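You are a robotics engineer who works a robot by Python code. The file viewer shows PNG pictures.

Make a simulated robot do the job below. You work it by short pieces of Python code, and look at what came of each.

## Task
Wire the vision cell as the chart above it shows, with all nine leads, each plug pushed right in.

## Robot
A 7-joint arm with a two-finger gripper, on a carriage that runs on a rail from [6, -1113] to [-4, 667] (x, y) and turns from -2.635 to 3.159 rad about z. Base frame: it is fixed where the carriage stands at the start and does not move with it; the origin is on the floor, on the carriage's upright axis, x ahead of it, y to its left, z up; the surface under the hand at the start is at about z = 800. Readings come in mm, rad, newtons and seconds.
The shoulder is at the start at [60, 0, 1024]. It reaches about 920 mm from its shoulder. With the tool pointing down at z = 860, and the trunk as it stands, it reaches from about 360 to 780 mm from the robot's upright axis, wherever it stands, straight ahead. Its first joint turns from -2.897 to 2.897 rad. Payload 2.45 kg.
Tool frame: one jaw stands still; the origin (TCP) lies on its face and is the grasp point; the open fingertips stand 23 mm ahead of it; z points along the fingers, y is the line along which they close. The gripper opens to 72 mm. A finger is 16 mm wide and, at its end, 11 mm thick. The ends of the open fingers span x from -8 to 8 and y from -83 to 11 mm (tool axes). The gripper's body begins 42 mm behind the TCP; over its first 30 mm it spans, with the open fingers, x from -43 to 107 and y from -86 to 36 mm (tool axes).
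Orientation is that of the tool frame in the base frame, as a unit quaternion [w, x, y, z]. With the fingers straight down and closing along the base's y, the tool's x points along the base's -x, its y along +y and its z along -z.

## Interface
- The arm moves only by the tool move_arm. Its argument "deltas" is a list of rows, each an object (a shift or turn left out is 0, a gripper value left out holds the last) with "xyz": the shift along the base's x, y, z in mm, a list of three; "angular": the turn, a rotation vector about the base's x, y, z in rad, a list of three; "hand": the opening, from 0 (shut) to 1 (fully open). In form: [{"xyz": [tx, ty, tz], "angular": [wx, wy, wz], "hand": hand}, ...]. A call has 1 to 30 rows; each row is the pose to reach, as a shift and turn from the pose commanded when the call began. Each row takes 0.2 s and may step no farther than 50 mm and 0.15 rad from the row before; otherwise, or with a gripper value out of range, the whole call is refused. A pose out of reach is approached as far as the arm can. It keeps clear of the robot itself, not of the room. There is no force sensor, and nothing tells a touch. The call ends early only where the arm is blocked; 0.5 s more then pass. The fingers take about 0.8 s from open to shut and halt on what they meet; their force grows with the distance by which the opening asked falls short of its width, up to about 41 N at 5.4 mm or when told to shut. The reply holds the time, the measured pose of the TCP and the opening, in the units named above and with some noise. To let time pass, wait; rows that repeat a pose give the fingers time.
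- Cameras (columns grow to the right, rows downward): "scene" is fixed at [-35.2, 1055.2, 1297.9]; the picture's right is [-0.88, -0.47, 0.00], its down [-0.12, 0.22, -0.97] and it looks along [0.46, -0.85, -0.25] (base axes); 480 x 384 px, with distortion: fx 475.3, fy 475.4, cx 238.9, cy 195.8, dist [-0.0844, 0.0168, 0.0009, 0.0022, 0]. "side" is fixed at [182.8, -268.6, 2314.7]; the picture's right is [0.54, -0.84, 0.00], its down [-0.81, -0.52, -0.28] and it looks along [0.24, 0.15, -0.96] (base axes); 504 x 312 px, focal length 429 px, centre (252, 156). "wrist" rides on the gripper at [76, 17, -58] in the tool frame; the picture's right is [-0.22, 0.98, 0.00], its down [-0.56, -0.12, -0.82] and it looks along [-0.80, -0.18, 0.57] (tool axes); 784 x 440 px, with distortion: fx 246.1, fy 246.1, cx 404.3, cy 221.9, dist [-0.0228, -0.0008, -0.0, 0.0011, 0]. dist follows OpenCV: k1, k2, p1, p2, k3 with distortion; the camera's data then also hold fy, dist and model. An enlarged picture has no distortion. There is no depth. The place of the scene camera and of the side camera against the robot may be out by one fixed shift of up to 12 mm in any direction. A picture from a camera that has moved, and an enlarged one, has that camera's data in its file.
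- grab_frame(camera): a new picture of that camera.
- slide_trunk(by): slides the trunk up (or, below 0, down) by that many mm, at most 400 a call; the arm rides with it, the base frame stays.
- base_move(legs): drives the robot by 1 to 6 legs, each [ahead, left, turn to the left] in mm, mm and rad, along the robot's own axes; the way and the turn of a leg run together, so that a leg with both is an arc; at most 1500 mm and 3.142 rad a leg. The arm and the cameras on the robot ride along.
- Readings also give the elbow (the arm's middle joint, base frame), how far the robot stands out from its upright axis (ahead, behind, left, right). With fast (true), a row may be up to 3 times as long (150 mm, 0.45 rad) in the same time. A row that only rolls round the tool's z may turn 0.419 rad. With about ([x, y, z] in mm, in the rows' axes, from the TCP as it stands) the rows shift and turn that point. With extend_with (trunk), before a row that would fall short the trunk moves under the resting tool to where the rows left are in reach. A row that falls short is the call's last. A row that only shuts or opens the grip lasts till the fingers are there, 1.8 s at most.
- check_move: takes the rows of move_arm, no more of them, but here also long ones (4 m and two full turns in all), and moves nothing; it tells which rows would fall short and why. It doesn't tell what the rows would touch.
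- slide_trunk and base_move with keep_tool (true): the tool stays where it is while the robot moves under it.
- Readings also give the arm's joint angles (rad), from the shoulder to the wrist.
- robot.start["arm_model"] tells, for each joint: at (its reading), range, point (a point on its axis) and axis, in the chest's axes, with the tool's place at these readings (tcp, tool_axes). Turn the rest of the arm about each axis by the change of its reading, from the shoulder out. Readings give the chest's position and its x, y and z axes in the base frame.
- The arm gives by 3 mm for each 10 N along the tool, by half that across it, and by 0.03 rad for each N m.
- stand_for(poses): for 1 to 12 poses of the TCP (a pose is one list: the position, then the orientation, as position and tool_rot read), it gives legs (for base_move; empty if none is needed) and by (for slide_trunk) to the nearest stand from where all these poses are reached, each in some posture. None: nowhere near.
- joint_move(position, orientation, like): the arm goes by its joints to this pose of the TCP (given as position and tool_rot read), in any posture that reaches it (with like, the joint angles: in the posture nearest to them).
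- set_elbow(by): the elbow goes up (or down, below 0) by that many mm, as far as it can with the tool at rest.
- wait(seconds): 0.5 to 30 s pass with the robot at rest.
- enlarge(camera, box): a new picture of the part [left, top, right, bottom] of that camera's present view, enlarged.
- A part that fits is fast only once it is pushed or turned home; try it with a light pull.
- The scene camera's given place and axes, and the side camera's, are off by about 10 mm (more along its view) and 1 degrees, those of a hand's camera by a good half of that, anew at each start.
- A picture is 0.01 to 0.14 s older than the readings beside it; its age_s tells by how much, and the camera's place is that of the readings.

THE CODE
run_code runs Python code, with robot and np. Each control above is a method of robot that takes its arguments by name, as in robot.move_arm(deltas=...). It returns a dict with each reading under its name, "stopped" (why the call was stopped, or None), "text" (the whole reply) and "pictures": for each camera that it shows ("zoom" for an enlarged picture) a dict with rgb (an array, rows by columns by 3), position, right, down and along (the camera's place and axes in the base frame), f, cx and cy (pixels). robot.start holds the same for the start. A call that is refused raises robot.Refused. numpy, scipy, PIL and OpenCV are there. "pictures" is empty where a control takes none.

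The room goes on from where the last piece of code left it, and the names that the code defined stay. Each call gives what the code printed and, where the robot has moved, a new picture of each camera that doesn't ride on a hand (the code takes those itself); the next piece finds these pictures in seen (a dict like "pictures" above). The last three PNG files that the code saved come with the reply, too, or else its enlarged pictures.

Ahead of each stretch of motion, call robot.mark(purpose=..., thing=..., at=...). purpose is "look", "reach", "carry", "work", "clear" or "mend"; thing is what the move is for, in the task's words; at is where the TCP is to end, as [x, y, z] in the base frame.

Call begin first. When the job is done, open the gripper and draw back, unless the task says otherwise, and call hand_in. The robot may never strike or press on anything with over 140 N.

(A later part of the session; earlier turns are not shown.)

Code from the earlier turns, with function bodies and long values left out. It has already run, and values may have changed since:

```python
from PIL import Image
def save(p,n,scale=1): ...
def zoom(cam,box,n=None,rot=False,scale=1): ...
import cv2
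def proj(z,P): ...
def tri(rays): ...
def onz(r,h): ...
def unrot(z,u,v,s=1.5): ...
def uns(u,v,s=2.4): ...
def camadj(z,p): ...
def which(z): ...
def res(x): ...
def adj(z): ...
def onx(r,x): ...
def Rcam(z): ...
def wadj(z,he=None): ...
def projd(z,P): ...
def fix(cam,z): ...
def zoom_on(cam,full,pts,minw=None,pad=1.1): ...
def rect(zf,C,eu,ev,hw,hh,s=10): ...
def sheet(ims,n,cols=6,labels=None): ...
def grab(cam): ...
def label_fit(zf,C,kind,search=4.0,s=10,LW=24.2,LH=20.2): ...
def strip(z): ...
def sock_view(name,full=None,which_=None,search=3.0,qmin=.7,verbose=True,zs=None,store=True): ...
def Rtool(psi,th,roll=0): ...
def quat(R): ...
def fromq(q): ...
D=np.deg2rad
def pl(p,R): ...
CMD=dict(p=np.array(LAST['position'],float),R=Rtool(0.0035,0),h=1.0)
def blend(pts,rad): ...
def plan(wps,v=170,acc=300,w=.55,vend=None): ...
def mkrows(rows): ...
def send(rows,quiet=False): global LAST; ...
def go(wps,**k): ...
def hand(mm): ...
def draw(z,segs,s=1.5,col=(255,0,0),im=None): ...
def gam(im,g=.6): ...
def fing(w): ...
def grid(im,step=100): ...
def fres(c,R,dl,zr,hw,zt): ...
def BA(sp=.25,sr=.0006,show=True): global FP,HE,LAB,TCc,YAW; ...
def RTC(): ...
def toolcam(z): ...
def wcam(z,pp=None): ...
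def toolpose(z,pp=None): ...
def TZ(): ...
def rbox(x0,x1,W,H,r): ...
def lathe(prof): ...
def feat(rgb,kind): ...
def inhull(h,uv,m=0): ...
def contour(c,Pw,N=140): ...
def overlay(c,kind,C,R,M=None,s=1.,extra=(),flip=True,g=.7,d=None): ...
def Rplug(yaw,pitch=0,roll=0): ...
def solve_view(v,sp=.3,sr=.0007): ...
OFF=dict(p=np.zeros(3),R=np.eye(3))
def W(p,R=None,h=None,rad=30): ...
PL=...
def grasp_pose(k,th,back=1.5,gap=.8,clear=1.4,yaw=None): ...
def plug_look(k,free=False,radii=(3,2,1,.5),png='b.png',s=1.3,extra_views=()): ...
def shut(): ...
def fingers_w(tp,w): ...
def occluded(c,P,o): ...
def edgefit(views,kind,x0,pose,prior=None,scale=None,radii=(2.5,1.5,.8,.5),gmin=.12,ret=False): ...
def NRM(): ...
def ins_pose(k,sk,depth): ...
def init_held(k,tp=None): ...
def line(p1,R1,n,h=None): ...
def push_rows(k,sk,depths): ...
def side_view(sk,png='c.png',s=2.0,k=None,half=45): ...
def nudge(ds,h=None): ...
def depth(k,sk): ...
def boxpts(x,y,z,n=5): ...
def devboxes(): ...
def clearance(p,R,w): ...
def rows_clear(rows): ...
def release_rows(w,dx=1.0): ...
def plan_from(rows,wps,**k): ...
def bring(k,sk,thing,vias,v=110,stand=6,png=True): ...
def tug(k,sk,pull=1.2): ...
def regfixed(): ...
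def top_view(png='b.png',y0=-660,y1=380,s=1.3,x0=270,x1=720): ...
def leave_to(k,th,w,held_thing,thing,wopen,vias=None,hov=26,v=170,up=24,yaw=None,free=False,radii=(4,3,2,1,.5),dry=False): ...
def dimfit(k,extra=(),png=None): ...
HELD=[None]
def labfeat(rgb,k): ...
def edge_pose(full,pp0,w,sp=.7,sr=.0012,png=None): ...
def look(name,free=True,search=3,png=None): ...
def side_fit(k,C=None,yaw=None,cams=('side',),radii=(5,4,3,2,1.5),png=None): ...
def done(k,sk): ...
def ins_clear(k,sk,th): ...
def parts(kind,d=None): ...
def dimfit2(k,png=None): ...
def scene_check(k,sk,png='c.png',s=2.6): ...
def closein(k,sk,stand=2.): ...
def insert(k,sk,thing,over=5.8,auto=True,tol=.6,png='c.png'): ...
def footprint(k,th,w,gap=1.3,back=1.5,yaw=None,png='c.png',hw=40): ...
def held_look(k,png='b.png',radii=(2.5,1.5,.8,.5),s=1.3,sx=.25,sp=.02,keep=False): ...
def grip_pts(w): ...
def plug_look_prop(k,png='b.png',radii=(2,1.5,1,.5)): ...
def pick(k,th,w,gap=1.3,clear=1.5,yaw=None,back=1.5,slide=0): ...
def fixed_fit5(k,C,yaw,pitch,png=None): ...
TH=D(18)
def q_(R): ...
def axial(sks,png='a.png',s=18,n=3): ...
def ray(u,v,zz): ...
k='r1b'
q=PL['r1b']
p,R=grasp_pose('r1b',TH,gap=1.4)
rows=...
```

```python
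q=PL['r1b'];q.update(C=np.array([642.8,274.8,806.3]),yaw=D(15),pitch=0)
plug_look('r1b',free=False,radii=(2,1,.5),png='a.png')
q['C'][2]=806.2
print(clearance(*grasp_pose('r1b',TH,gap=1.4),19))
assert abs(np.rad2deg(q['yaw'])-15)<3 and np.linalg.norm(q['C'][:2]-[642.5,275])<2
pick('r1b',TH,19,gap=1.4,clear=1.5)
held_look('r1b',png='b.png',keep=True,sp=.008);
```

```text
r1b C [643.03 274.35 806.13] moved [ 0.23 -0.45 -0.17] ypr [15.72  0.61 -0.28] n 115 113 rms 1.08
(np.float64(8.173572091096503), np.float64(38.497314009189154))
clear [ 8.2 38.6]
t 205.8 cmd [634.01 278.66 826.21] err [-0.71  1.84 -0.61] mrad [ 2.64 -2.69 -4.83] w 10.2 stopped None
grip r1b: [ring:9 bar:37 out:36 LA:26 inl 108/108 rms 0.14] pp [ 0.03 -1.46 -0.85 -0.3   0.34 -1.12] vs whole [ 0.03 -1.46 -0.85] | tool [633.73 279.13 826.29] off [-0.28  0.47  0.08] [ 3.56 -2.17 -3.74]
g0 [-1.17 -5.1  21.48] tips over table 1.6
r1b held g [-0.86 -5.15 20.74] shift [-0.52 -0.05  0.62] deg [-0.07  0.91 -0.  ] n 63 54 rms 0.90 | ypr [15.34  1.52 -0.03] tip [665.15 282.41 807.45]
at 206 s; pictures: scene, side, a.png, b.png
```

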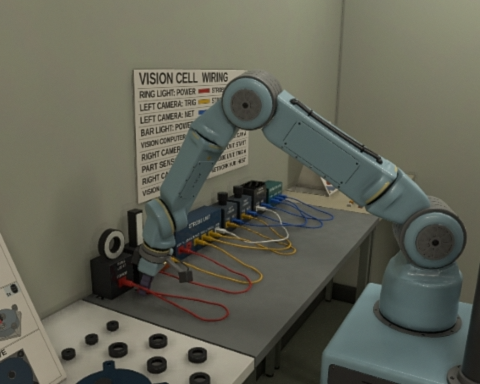

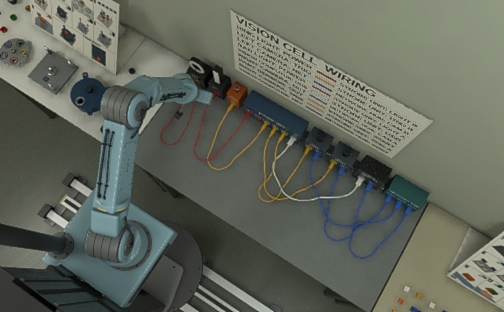

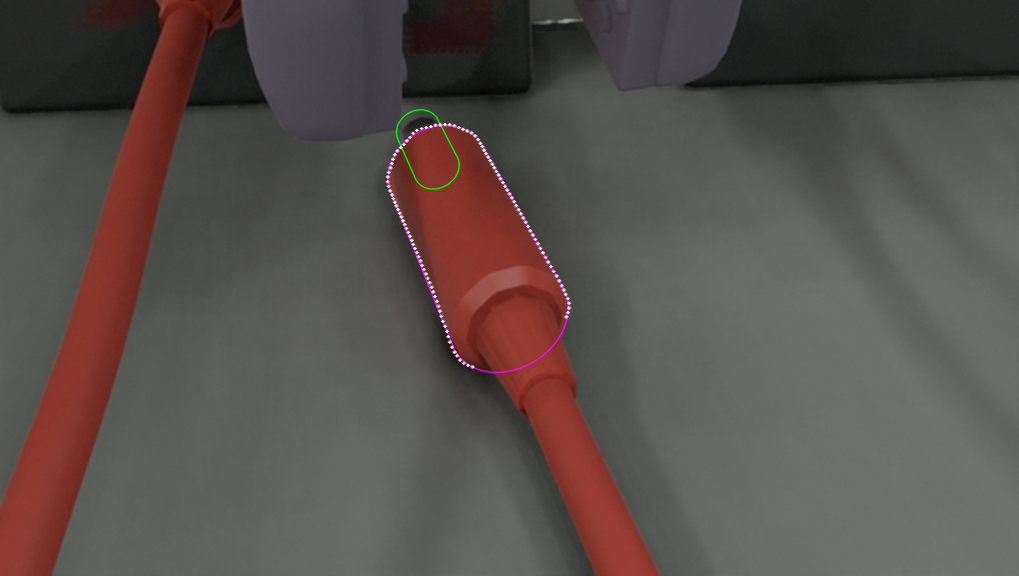

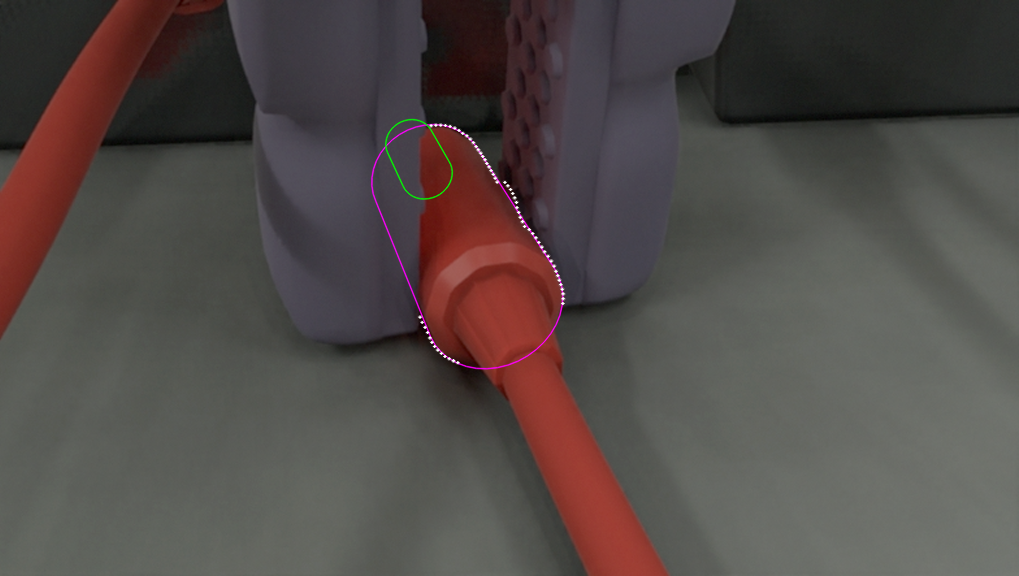

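```python
bring('r1b','LB','last red lead, plug for STROBE UNIT LIGHT B',lambda p,R:[(CMD['p']+[-8,-3,54],None,None,25),W([624,190,885],R,None,40),W([630,62,884],R,None,30),W(p+[-12,0,20],R,None,12)],v=115,stand=5)
scene_check('r1b','LB')
```

```text
17 clear [ 8.72 42.04]
t 209.5 cmd [647.56  36.76 852.02] err [-0.26  2.04 -0.62] mrad [ 2.15 -2.45 -0.52] w 10.2 stopped None
pre LB: [LA:41 LB:3 START:7 out:38 TA:32 TB:26 bar:25 SUSB:25 LT:29 inl 226/226 rms 0.18] pp [ 0.56 -0.69 -1.09  0.02  0.37  1.12] vs whole [ 0.56 -0.69 -1.09] | tool [645.9   37.3  851.94] off [-1.66  0.55 -0.08] [ 2.77 -3.49 -0.83]
r1b held g [-0.88 -5.14 20.68] shift [-0.25 -0.04  0.21] deg [ 0.04  0.   -0.  ] n 46 37 rms 0.95 | ypr [ 0.23 -0.28 -0.11] tip [676.55  32.25 832.22]
tip - socket [-6.02 -0.19 -0.08]
scene shift [] px/mm 2.12
at 210 s; pictures: scene, side, a.png, b.png, c.png
```

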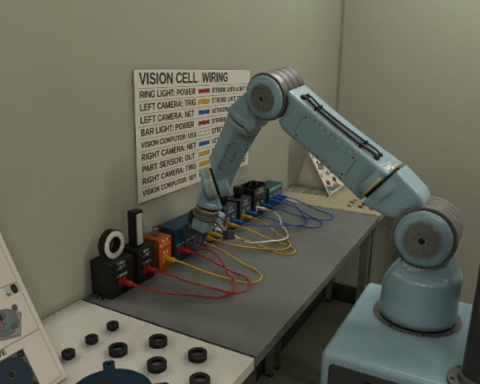

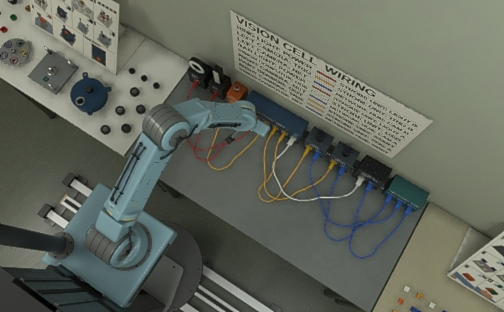

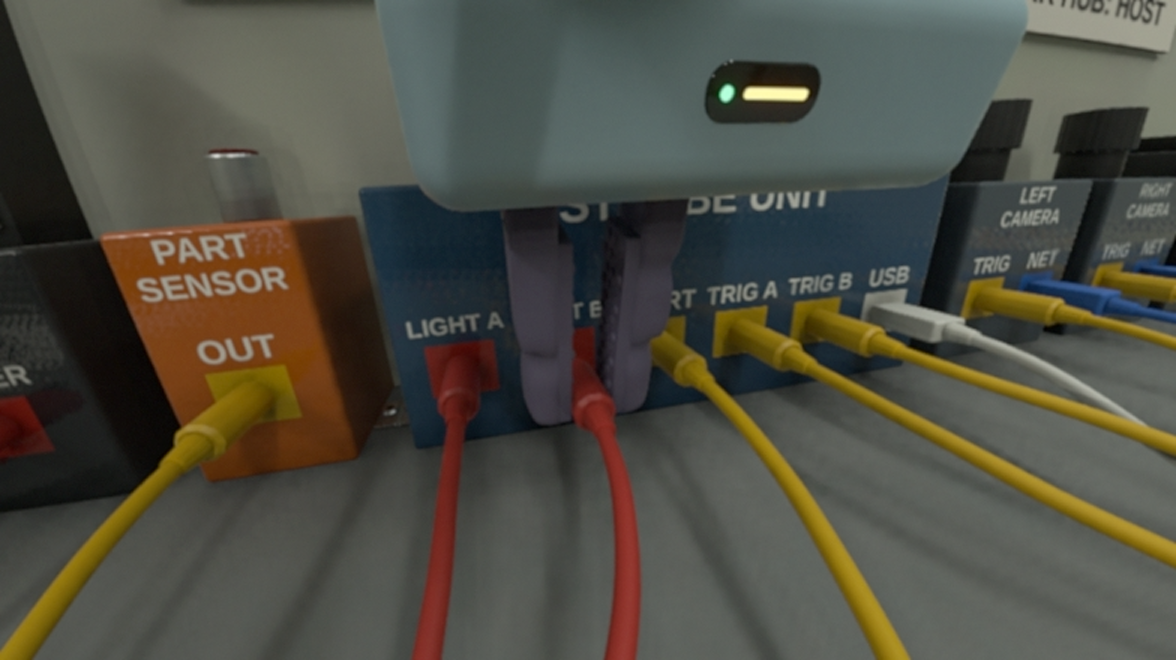

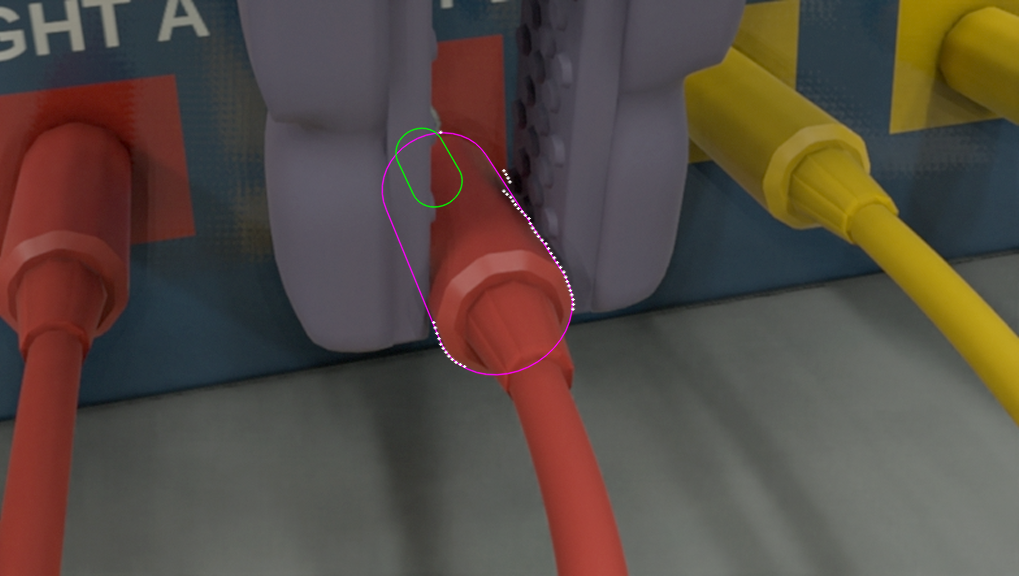

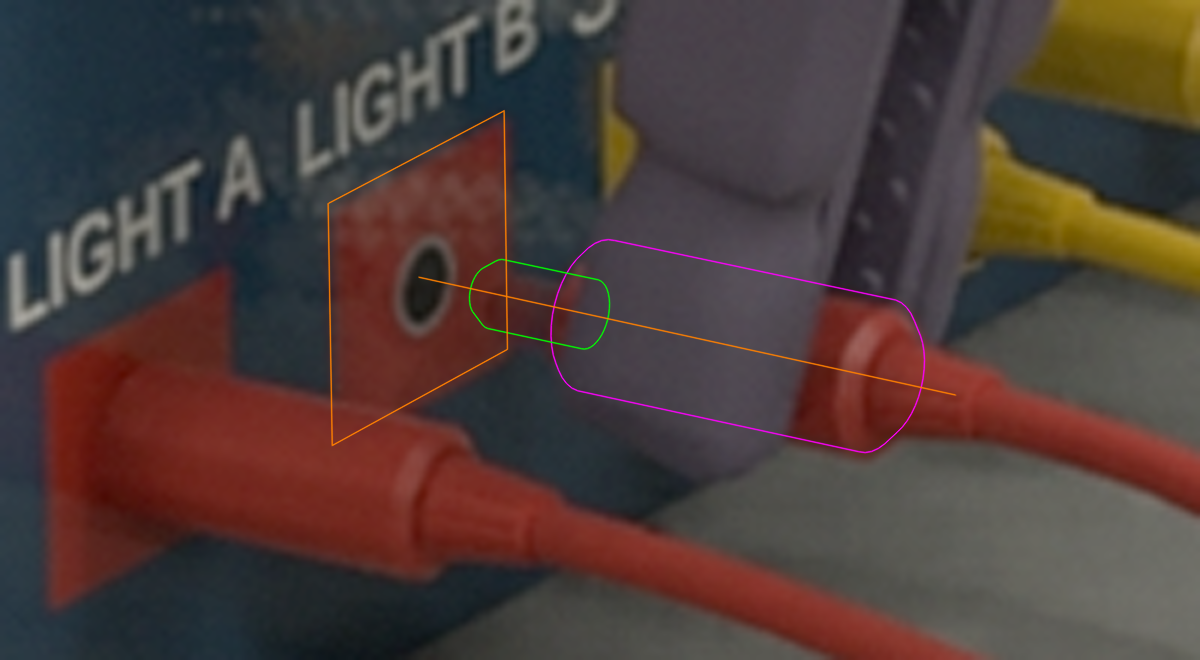

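```python
insert('r1b','LB','last red lead, plug for STROBE UNIT LIGHT B',over=5.0)
axial(['ring','bar','LA'],png='a.png',s=15)
```

```text
t 211.2 cmd [668.48  36.96 851.95] err [-6.58  1.64  0.35] mrad [ 8.4   6.44 -2.08] w 10.2 stopped None
in LB: [LA:41 LB:3 START:14 out:37 TA:31 TB:26 SUSB:25 LT:29 LN:22 inl 228/228 rms 0.15] pp [ 1.32  0.33 -0.43  0.15 -0.12  1.7 ] vs whole [ 1.32  0.33 -0.43] | tool [661.93  37.69 852.48] off [-6.56  0.73  0.53] [ 7.3   4.79 -2.3 ]
depth 10.18 lat 0.27 up 0.12 give [-4.9   0.18  0.61]
t 211.8 cmd [662.39  36.93 851.95] err [-0.69  1.57  0.05] mrad [ 4.17 -3.47 -0.66] w 10.2 stopped None
pull LB: [LA:41 LB:3 START:13 out:37 TA:31 TB:26 SUSB:25 LT:29 LN:21 inl 226/226 rms 0.15] pp [ 0.5  -1.33 -0.05 -0.21  0.06 -1.65] vs whole [ 0.5  -1.33 -0.05] | tool [661.76  37.72 852.24] off [-0.63  0.79  0.29] [ 4.77 -4.74 -1.21]
depth 10.21 lat 0.28 up 0.18 give [1.03 0.24 0.37]
HOLDS 0.02
at 212 s; pictures: scene, side, c.png, a.png
```

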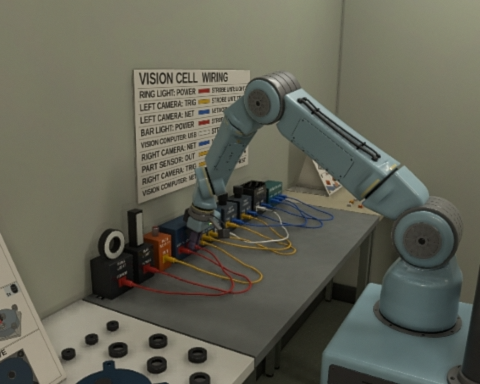

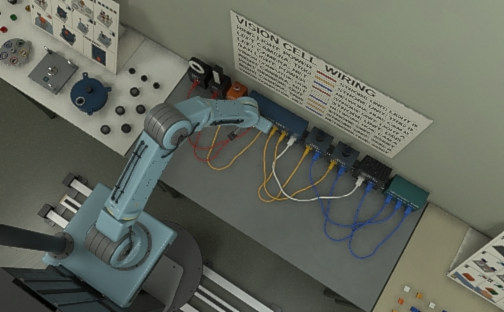

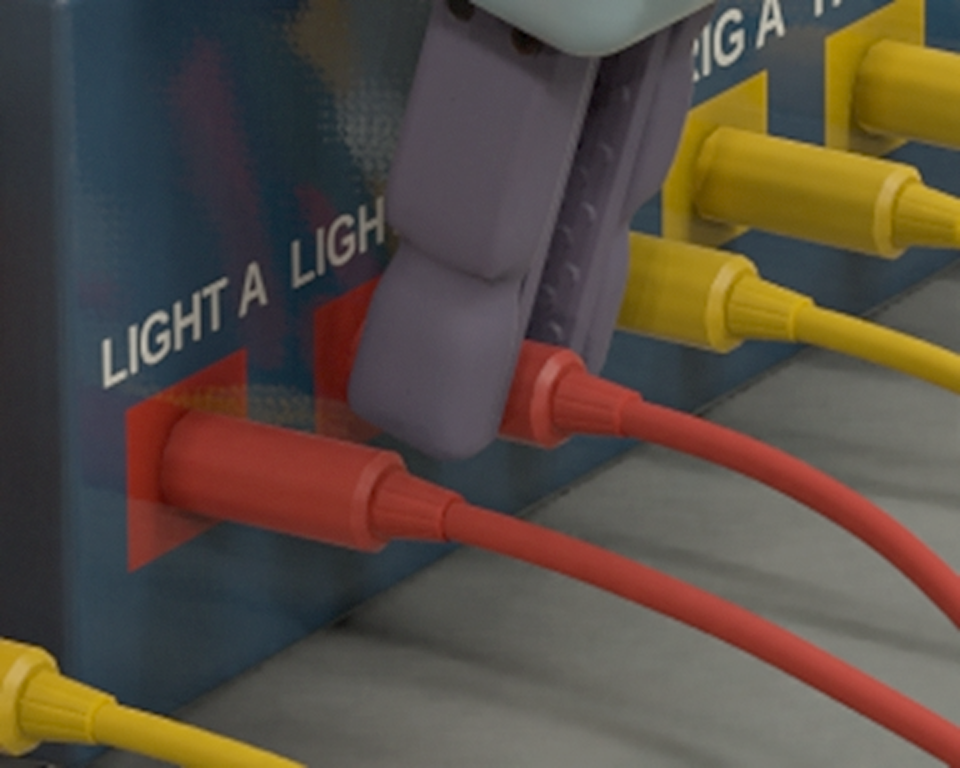

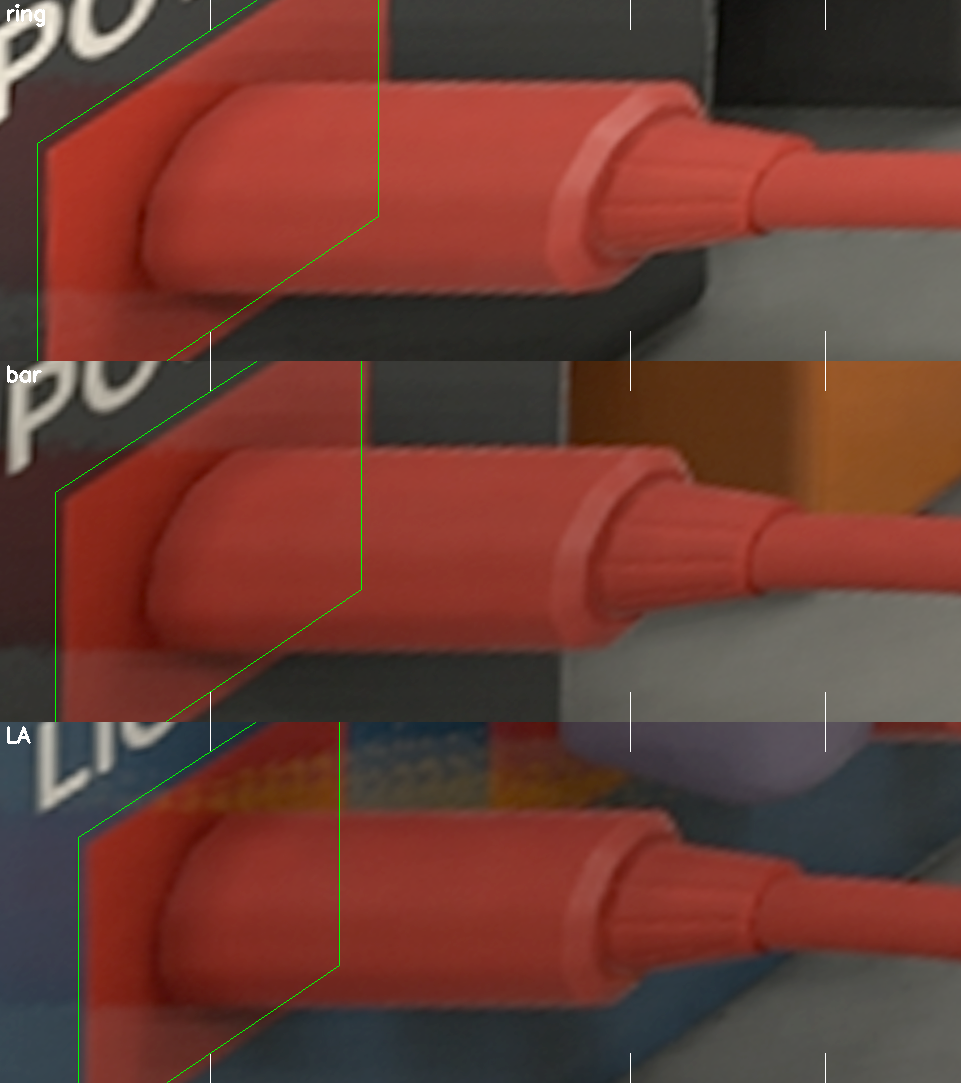

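```python
axial(['out','START','TA','TB','LT','RT'],png='a.png',s=9)
axial(['LN','RN','VN','CA','CB','HOST'],png='b.png',s=9)
axial(['SUSB','VU'],png='c.png',s=9)
```

```text
at 212 s; pictures: a.png, b.png, c.png
```

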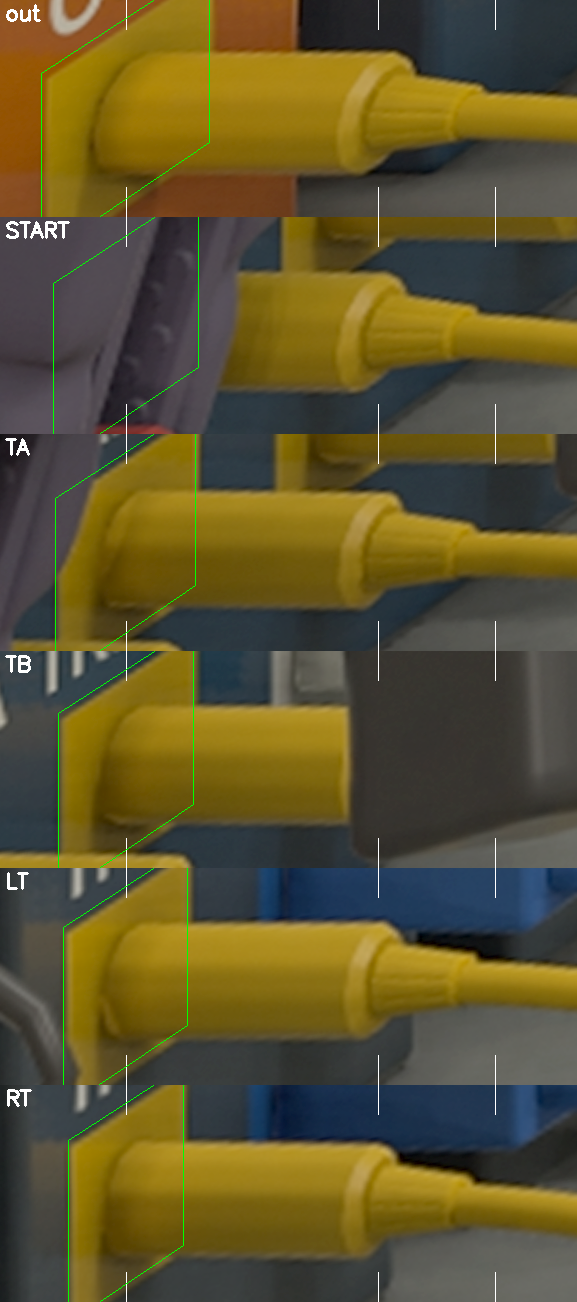

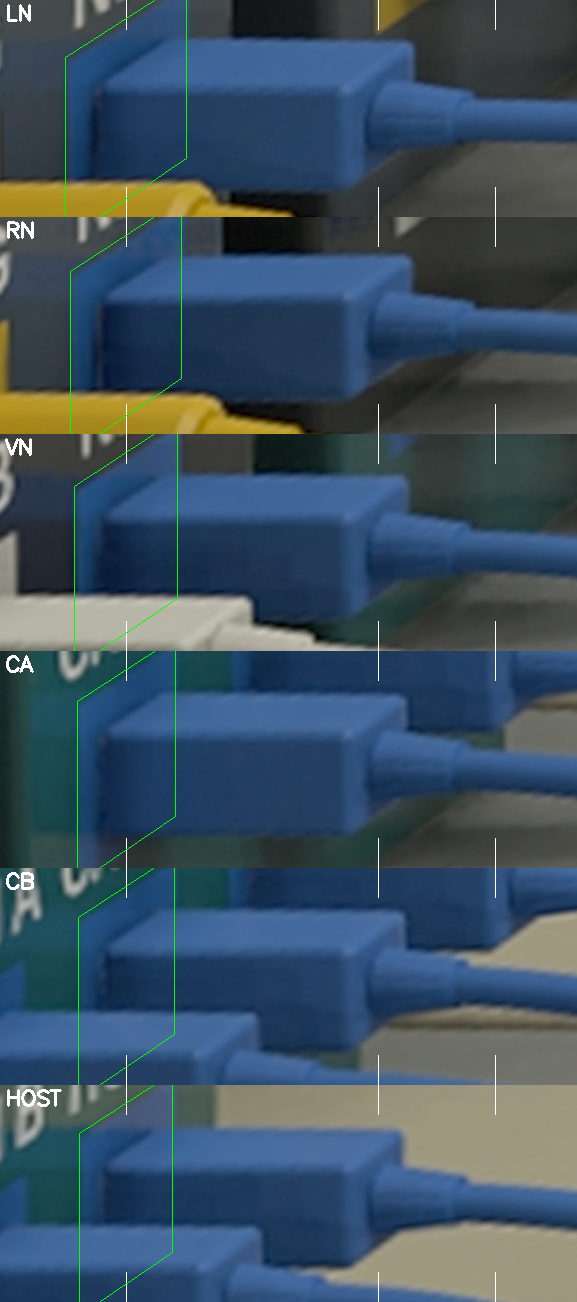

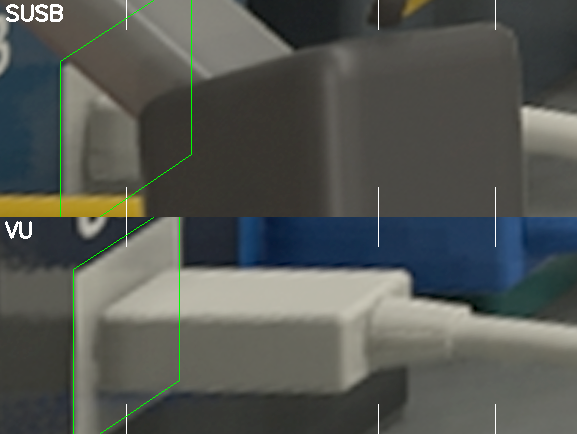

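```python
done('r1b','LB')
rel=release_rows(17.5);p1=rel[-1][0]+[-9,0,30];pe=rel[-1][0]+[-150,20,150]
rows=plan_from(rel,[(p1,None,None,16),(p1+[-40,4,45],None,hand(40),30),(pe,None,1.0)],v=170,acc=250)
print(len(rows),rows_clear(rows),robot.check_move(deltas=mkrows(rows))['text'])
robot.mark(purpose='clear',thing='last red lead, plug in STROBE UNIT LIGHT B',at=list(map(float,pe+OFF['p'])))
send(rows)
top_view('a.png',-660,380,1.45,380,730)
axial(['LA','LB','START','TB','SUSB'],png='b.png',s=9)
f=grab('wrist');Image.fromarray(np.ascontiguousarray(cv2.resize(gam(f['rgb'],.8),None,fx=1.8,fy=1.8,interpolation=cv2.INTER_CUBIC)[::-1,::-1])).save('c.png')
```

```text
12 [ 6.61 66.76] every row is in reach
t 214.7 cmd [ 513.38   58.14 1001.95] err [ 1.12  2.16 -1.35] mrad [ 2.48 -3.48 -2.93] w 71.3 stopped None
at 215 s; pictures: scene, side, a.png, b.png, c.png
```

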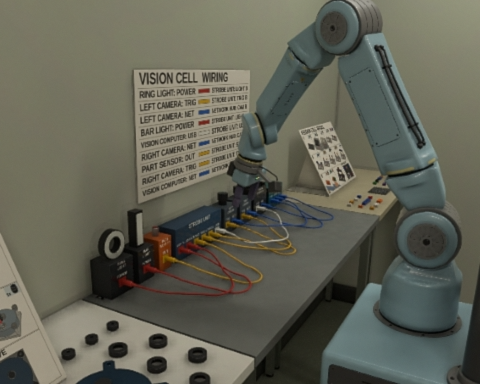

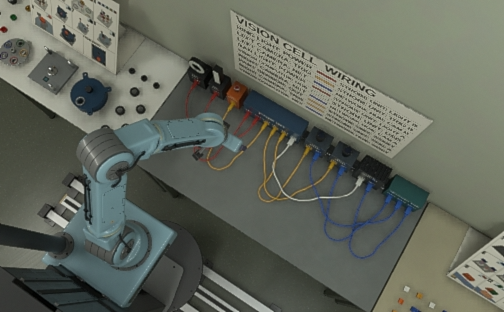

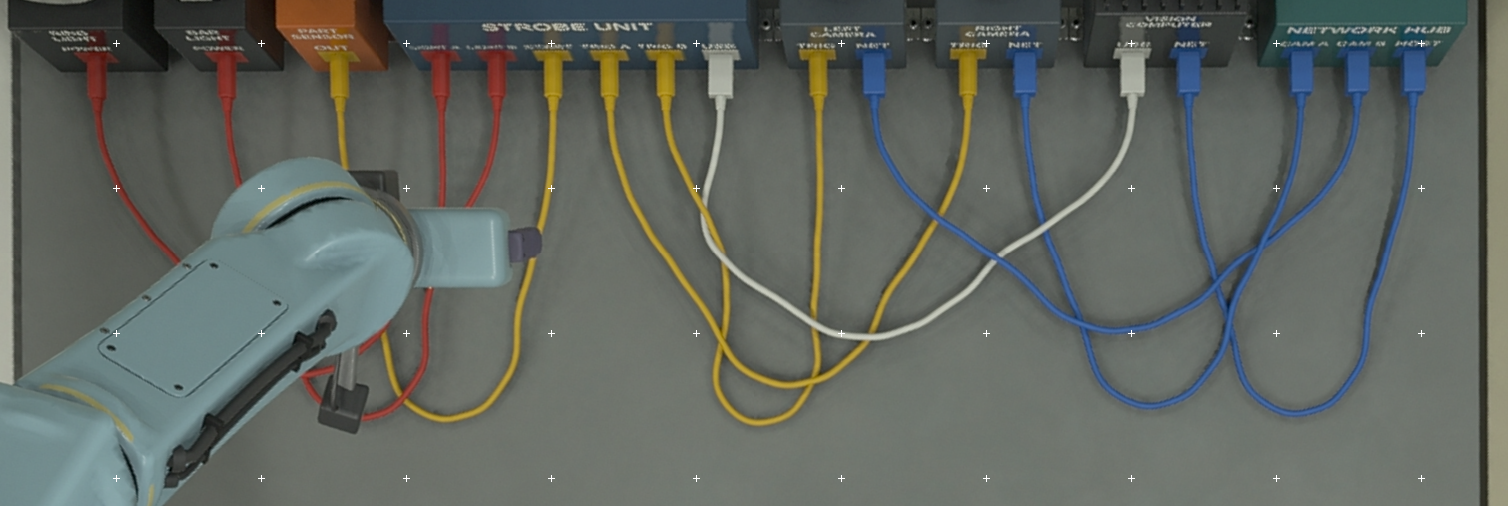

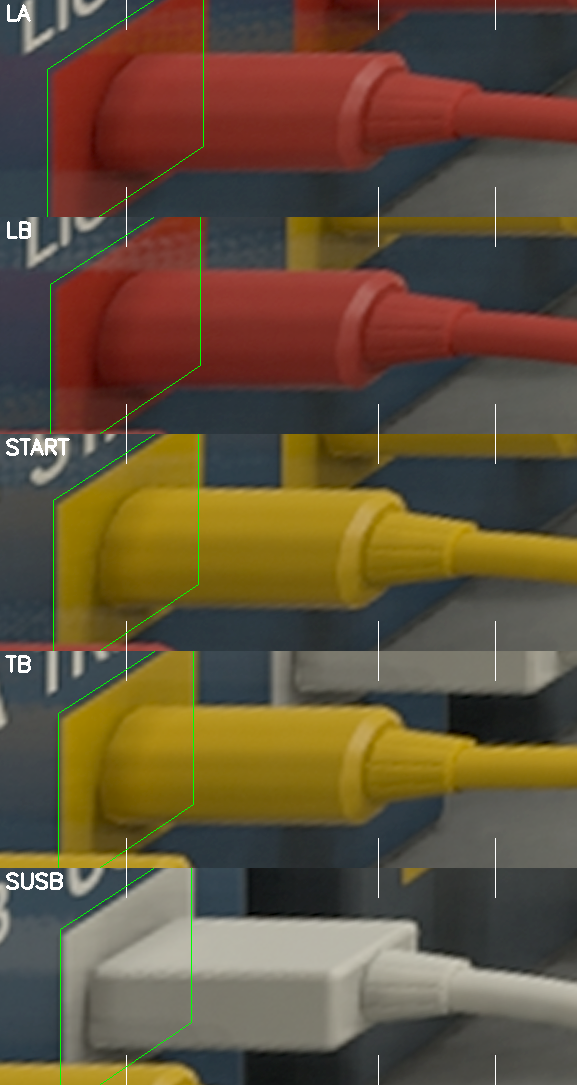

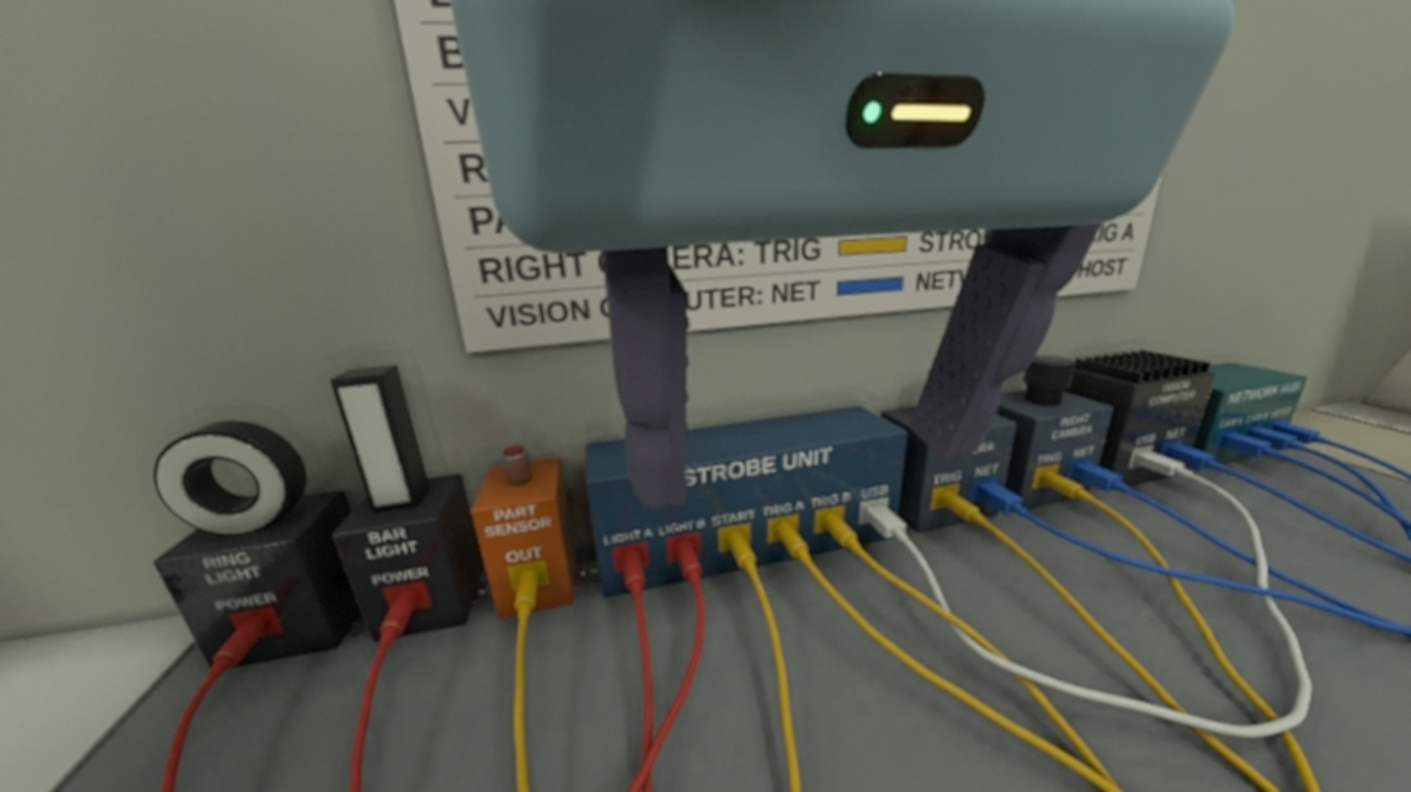

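```python
zoom('scene',[128,62,258,206],'a.png',scale=1.6)
zoom('scene',[85,195,305,320],'b.png',scale=1.5)
zoom('side',[225,5,440,190],'c.png',scale=1.6);
```

```text
at 215 s; pictures: a.png, b.png, c.png
```

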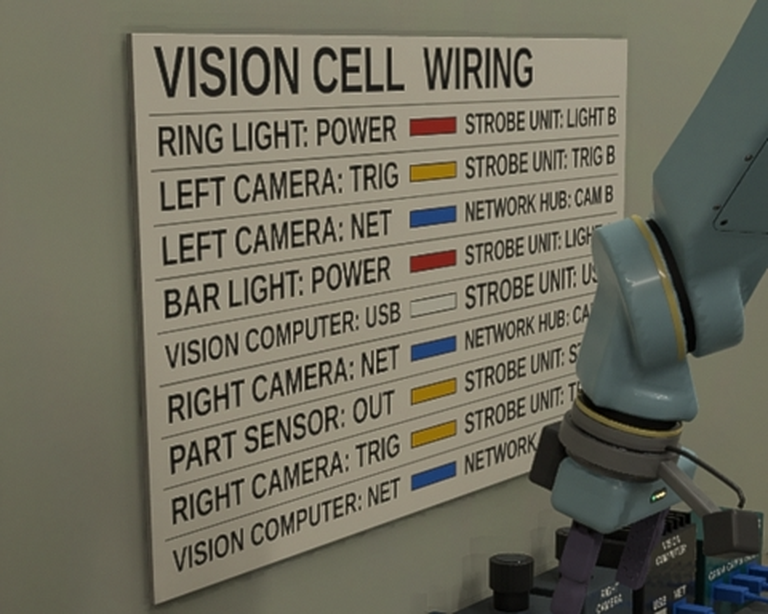

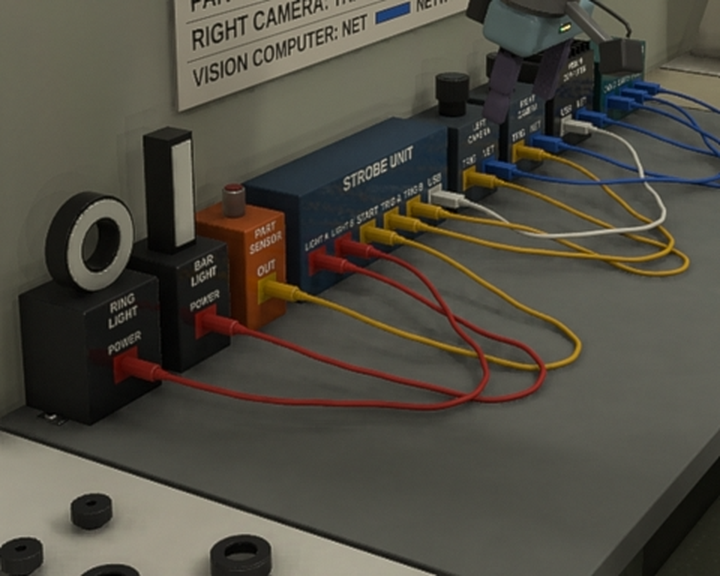

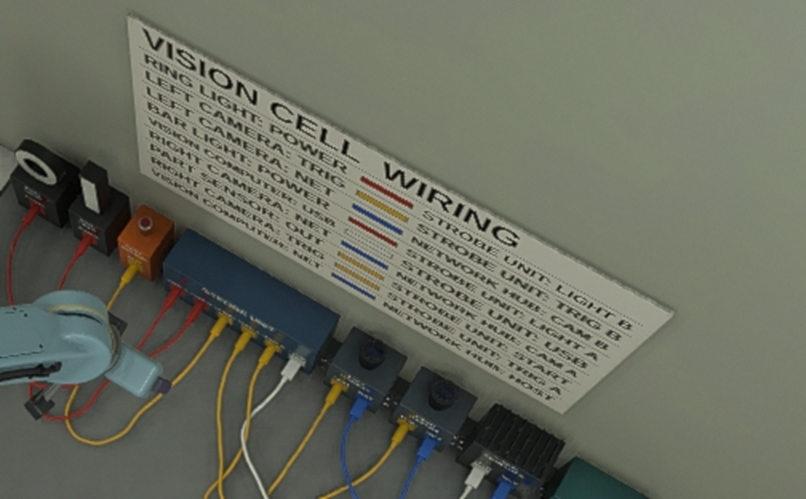

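Request:
hand_in()

```text
Handed in.
```

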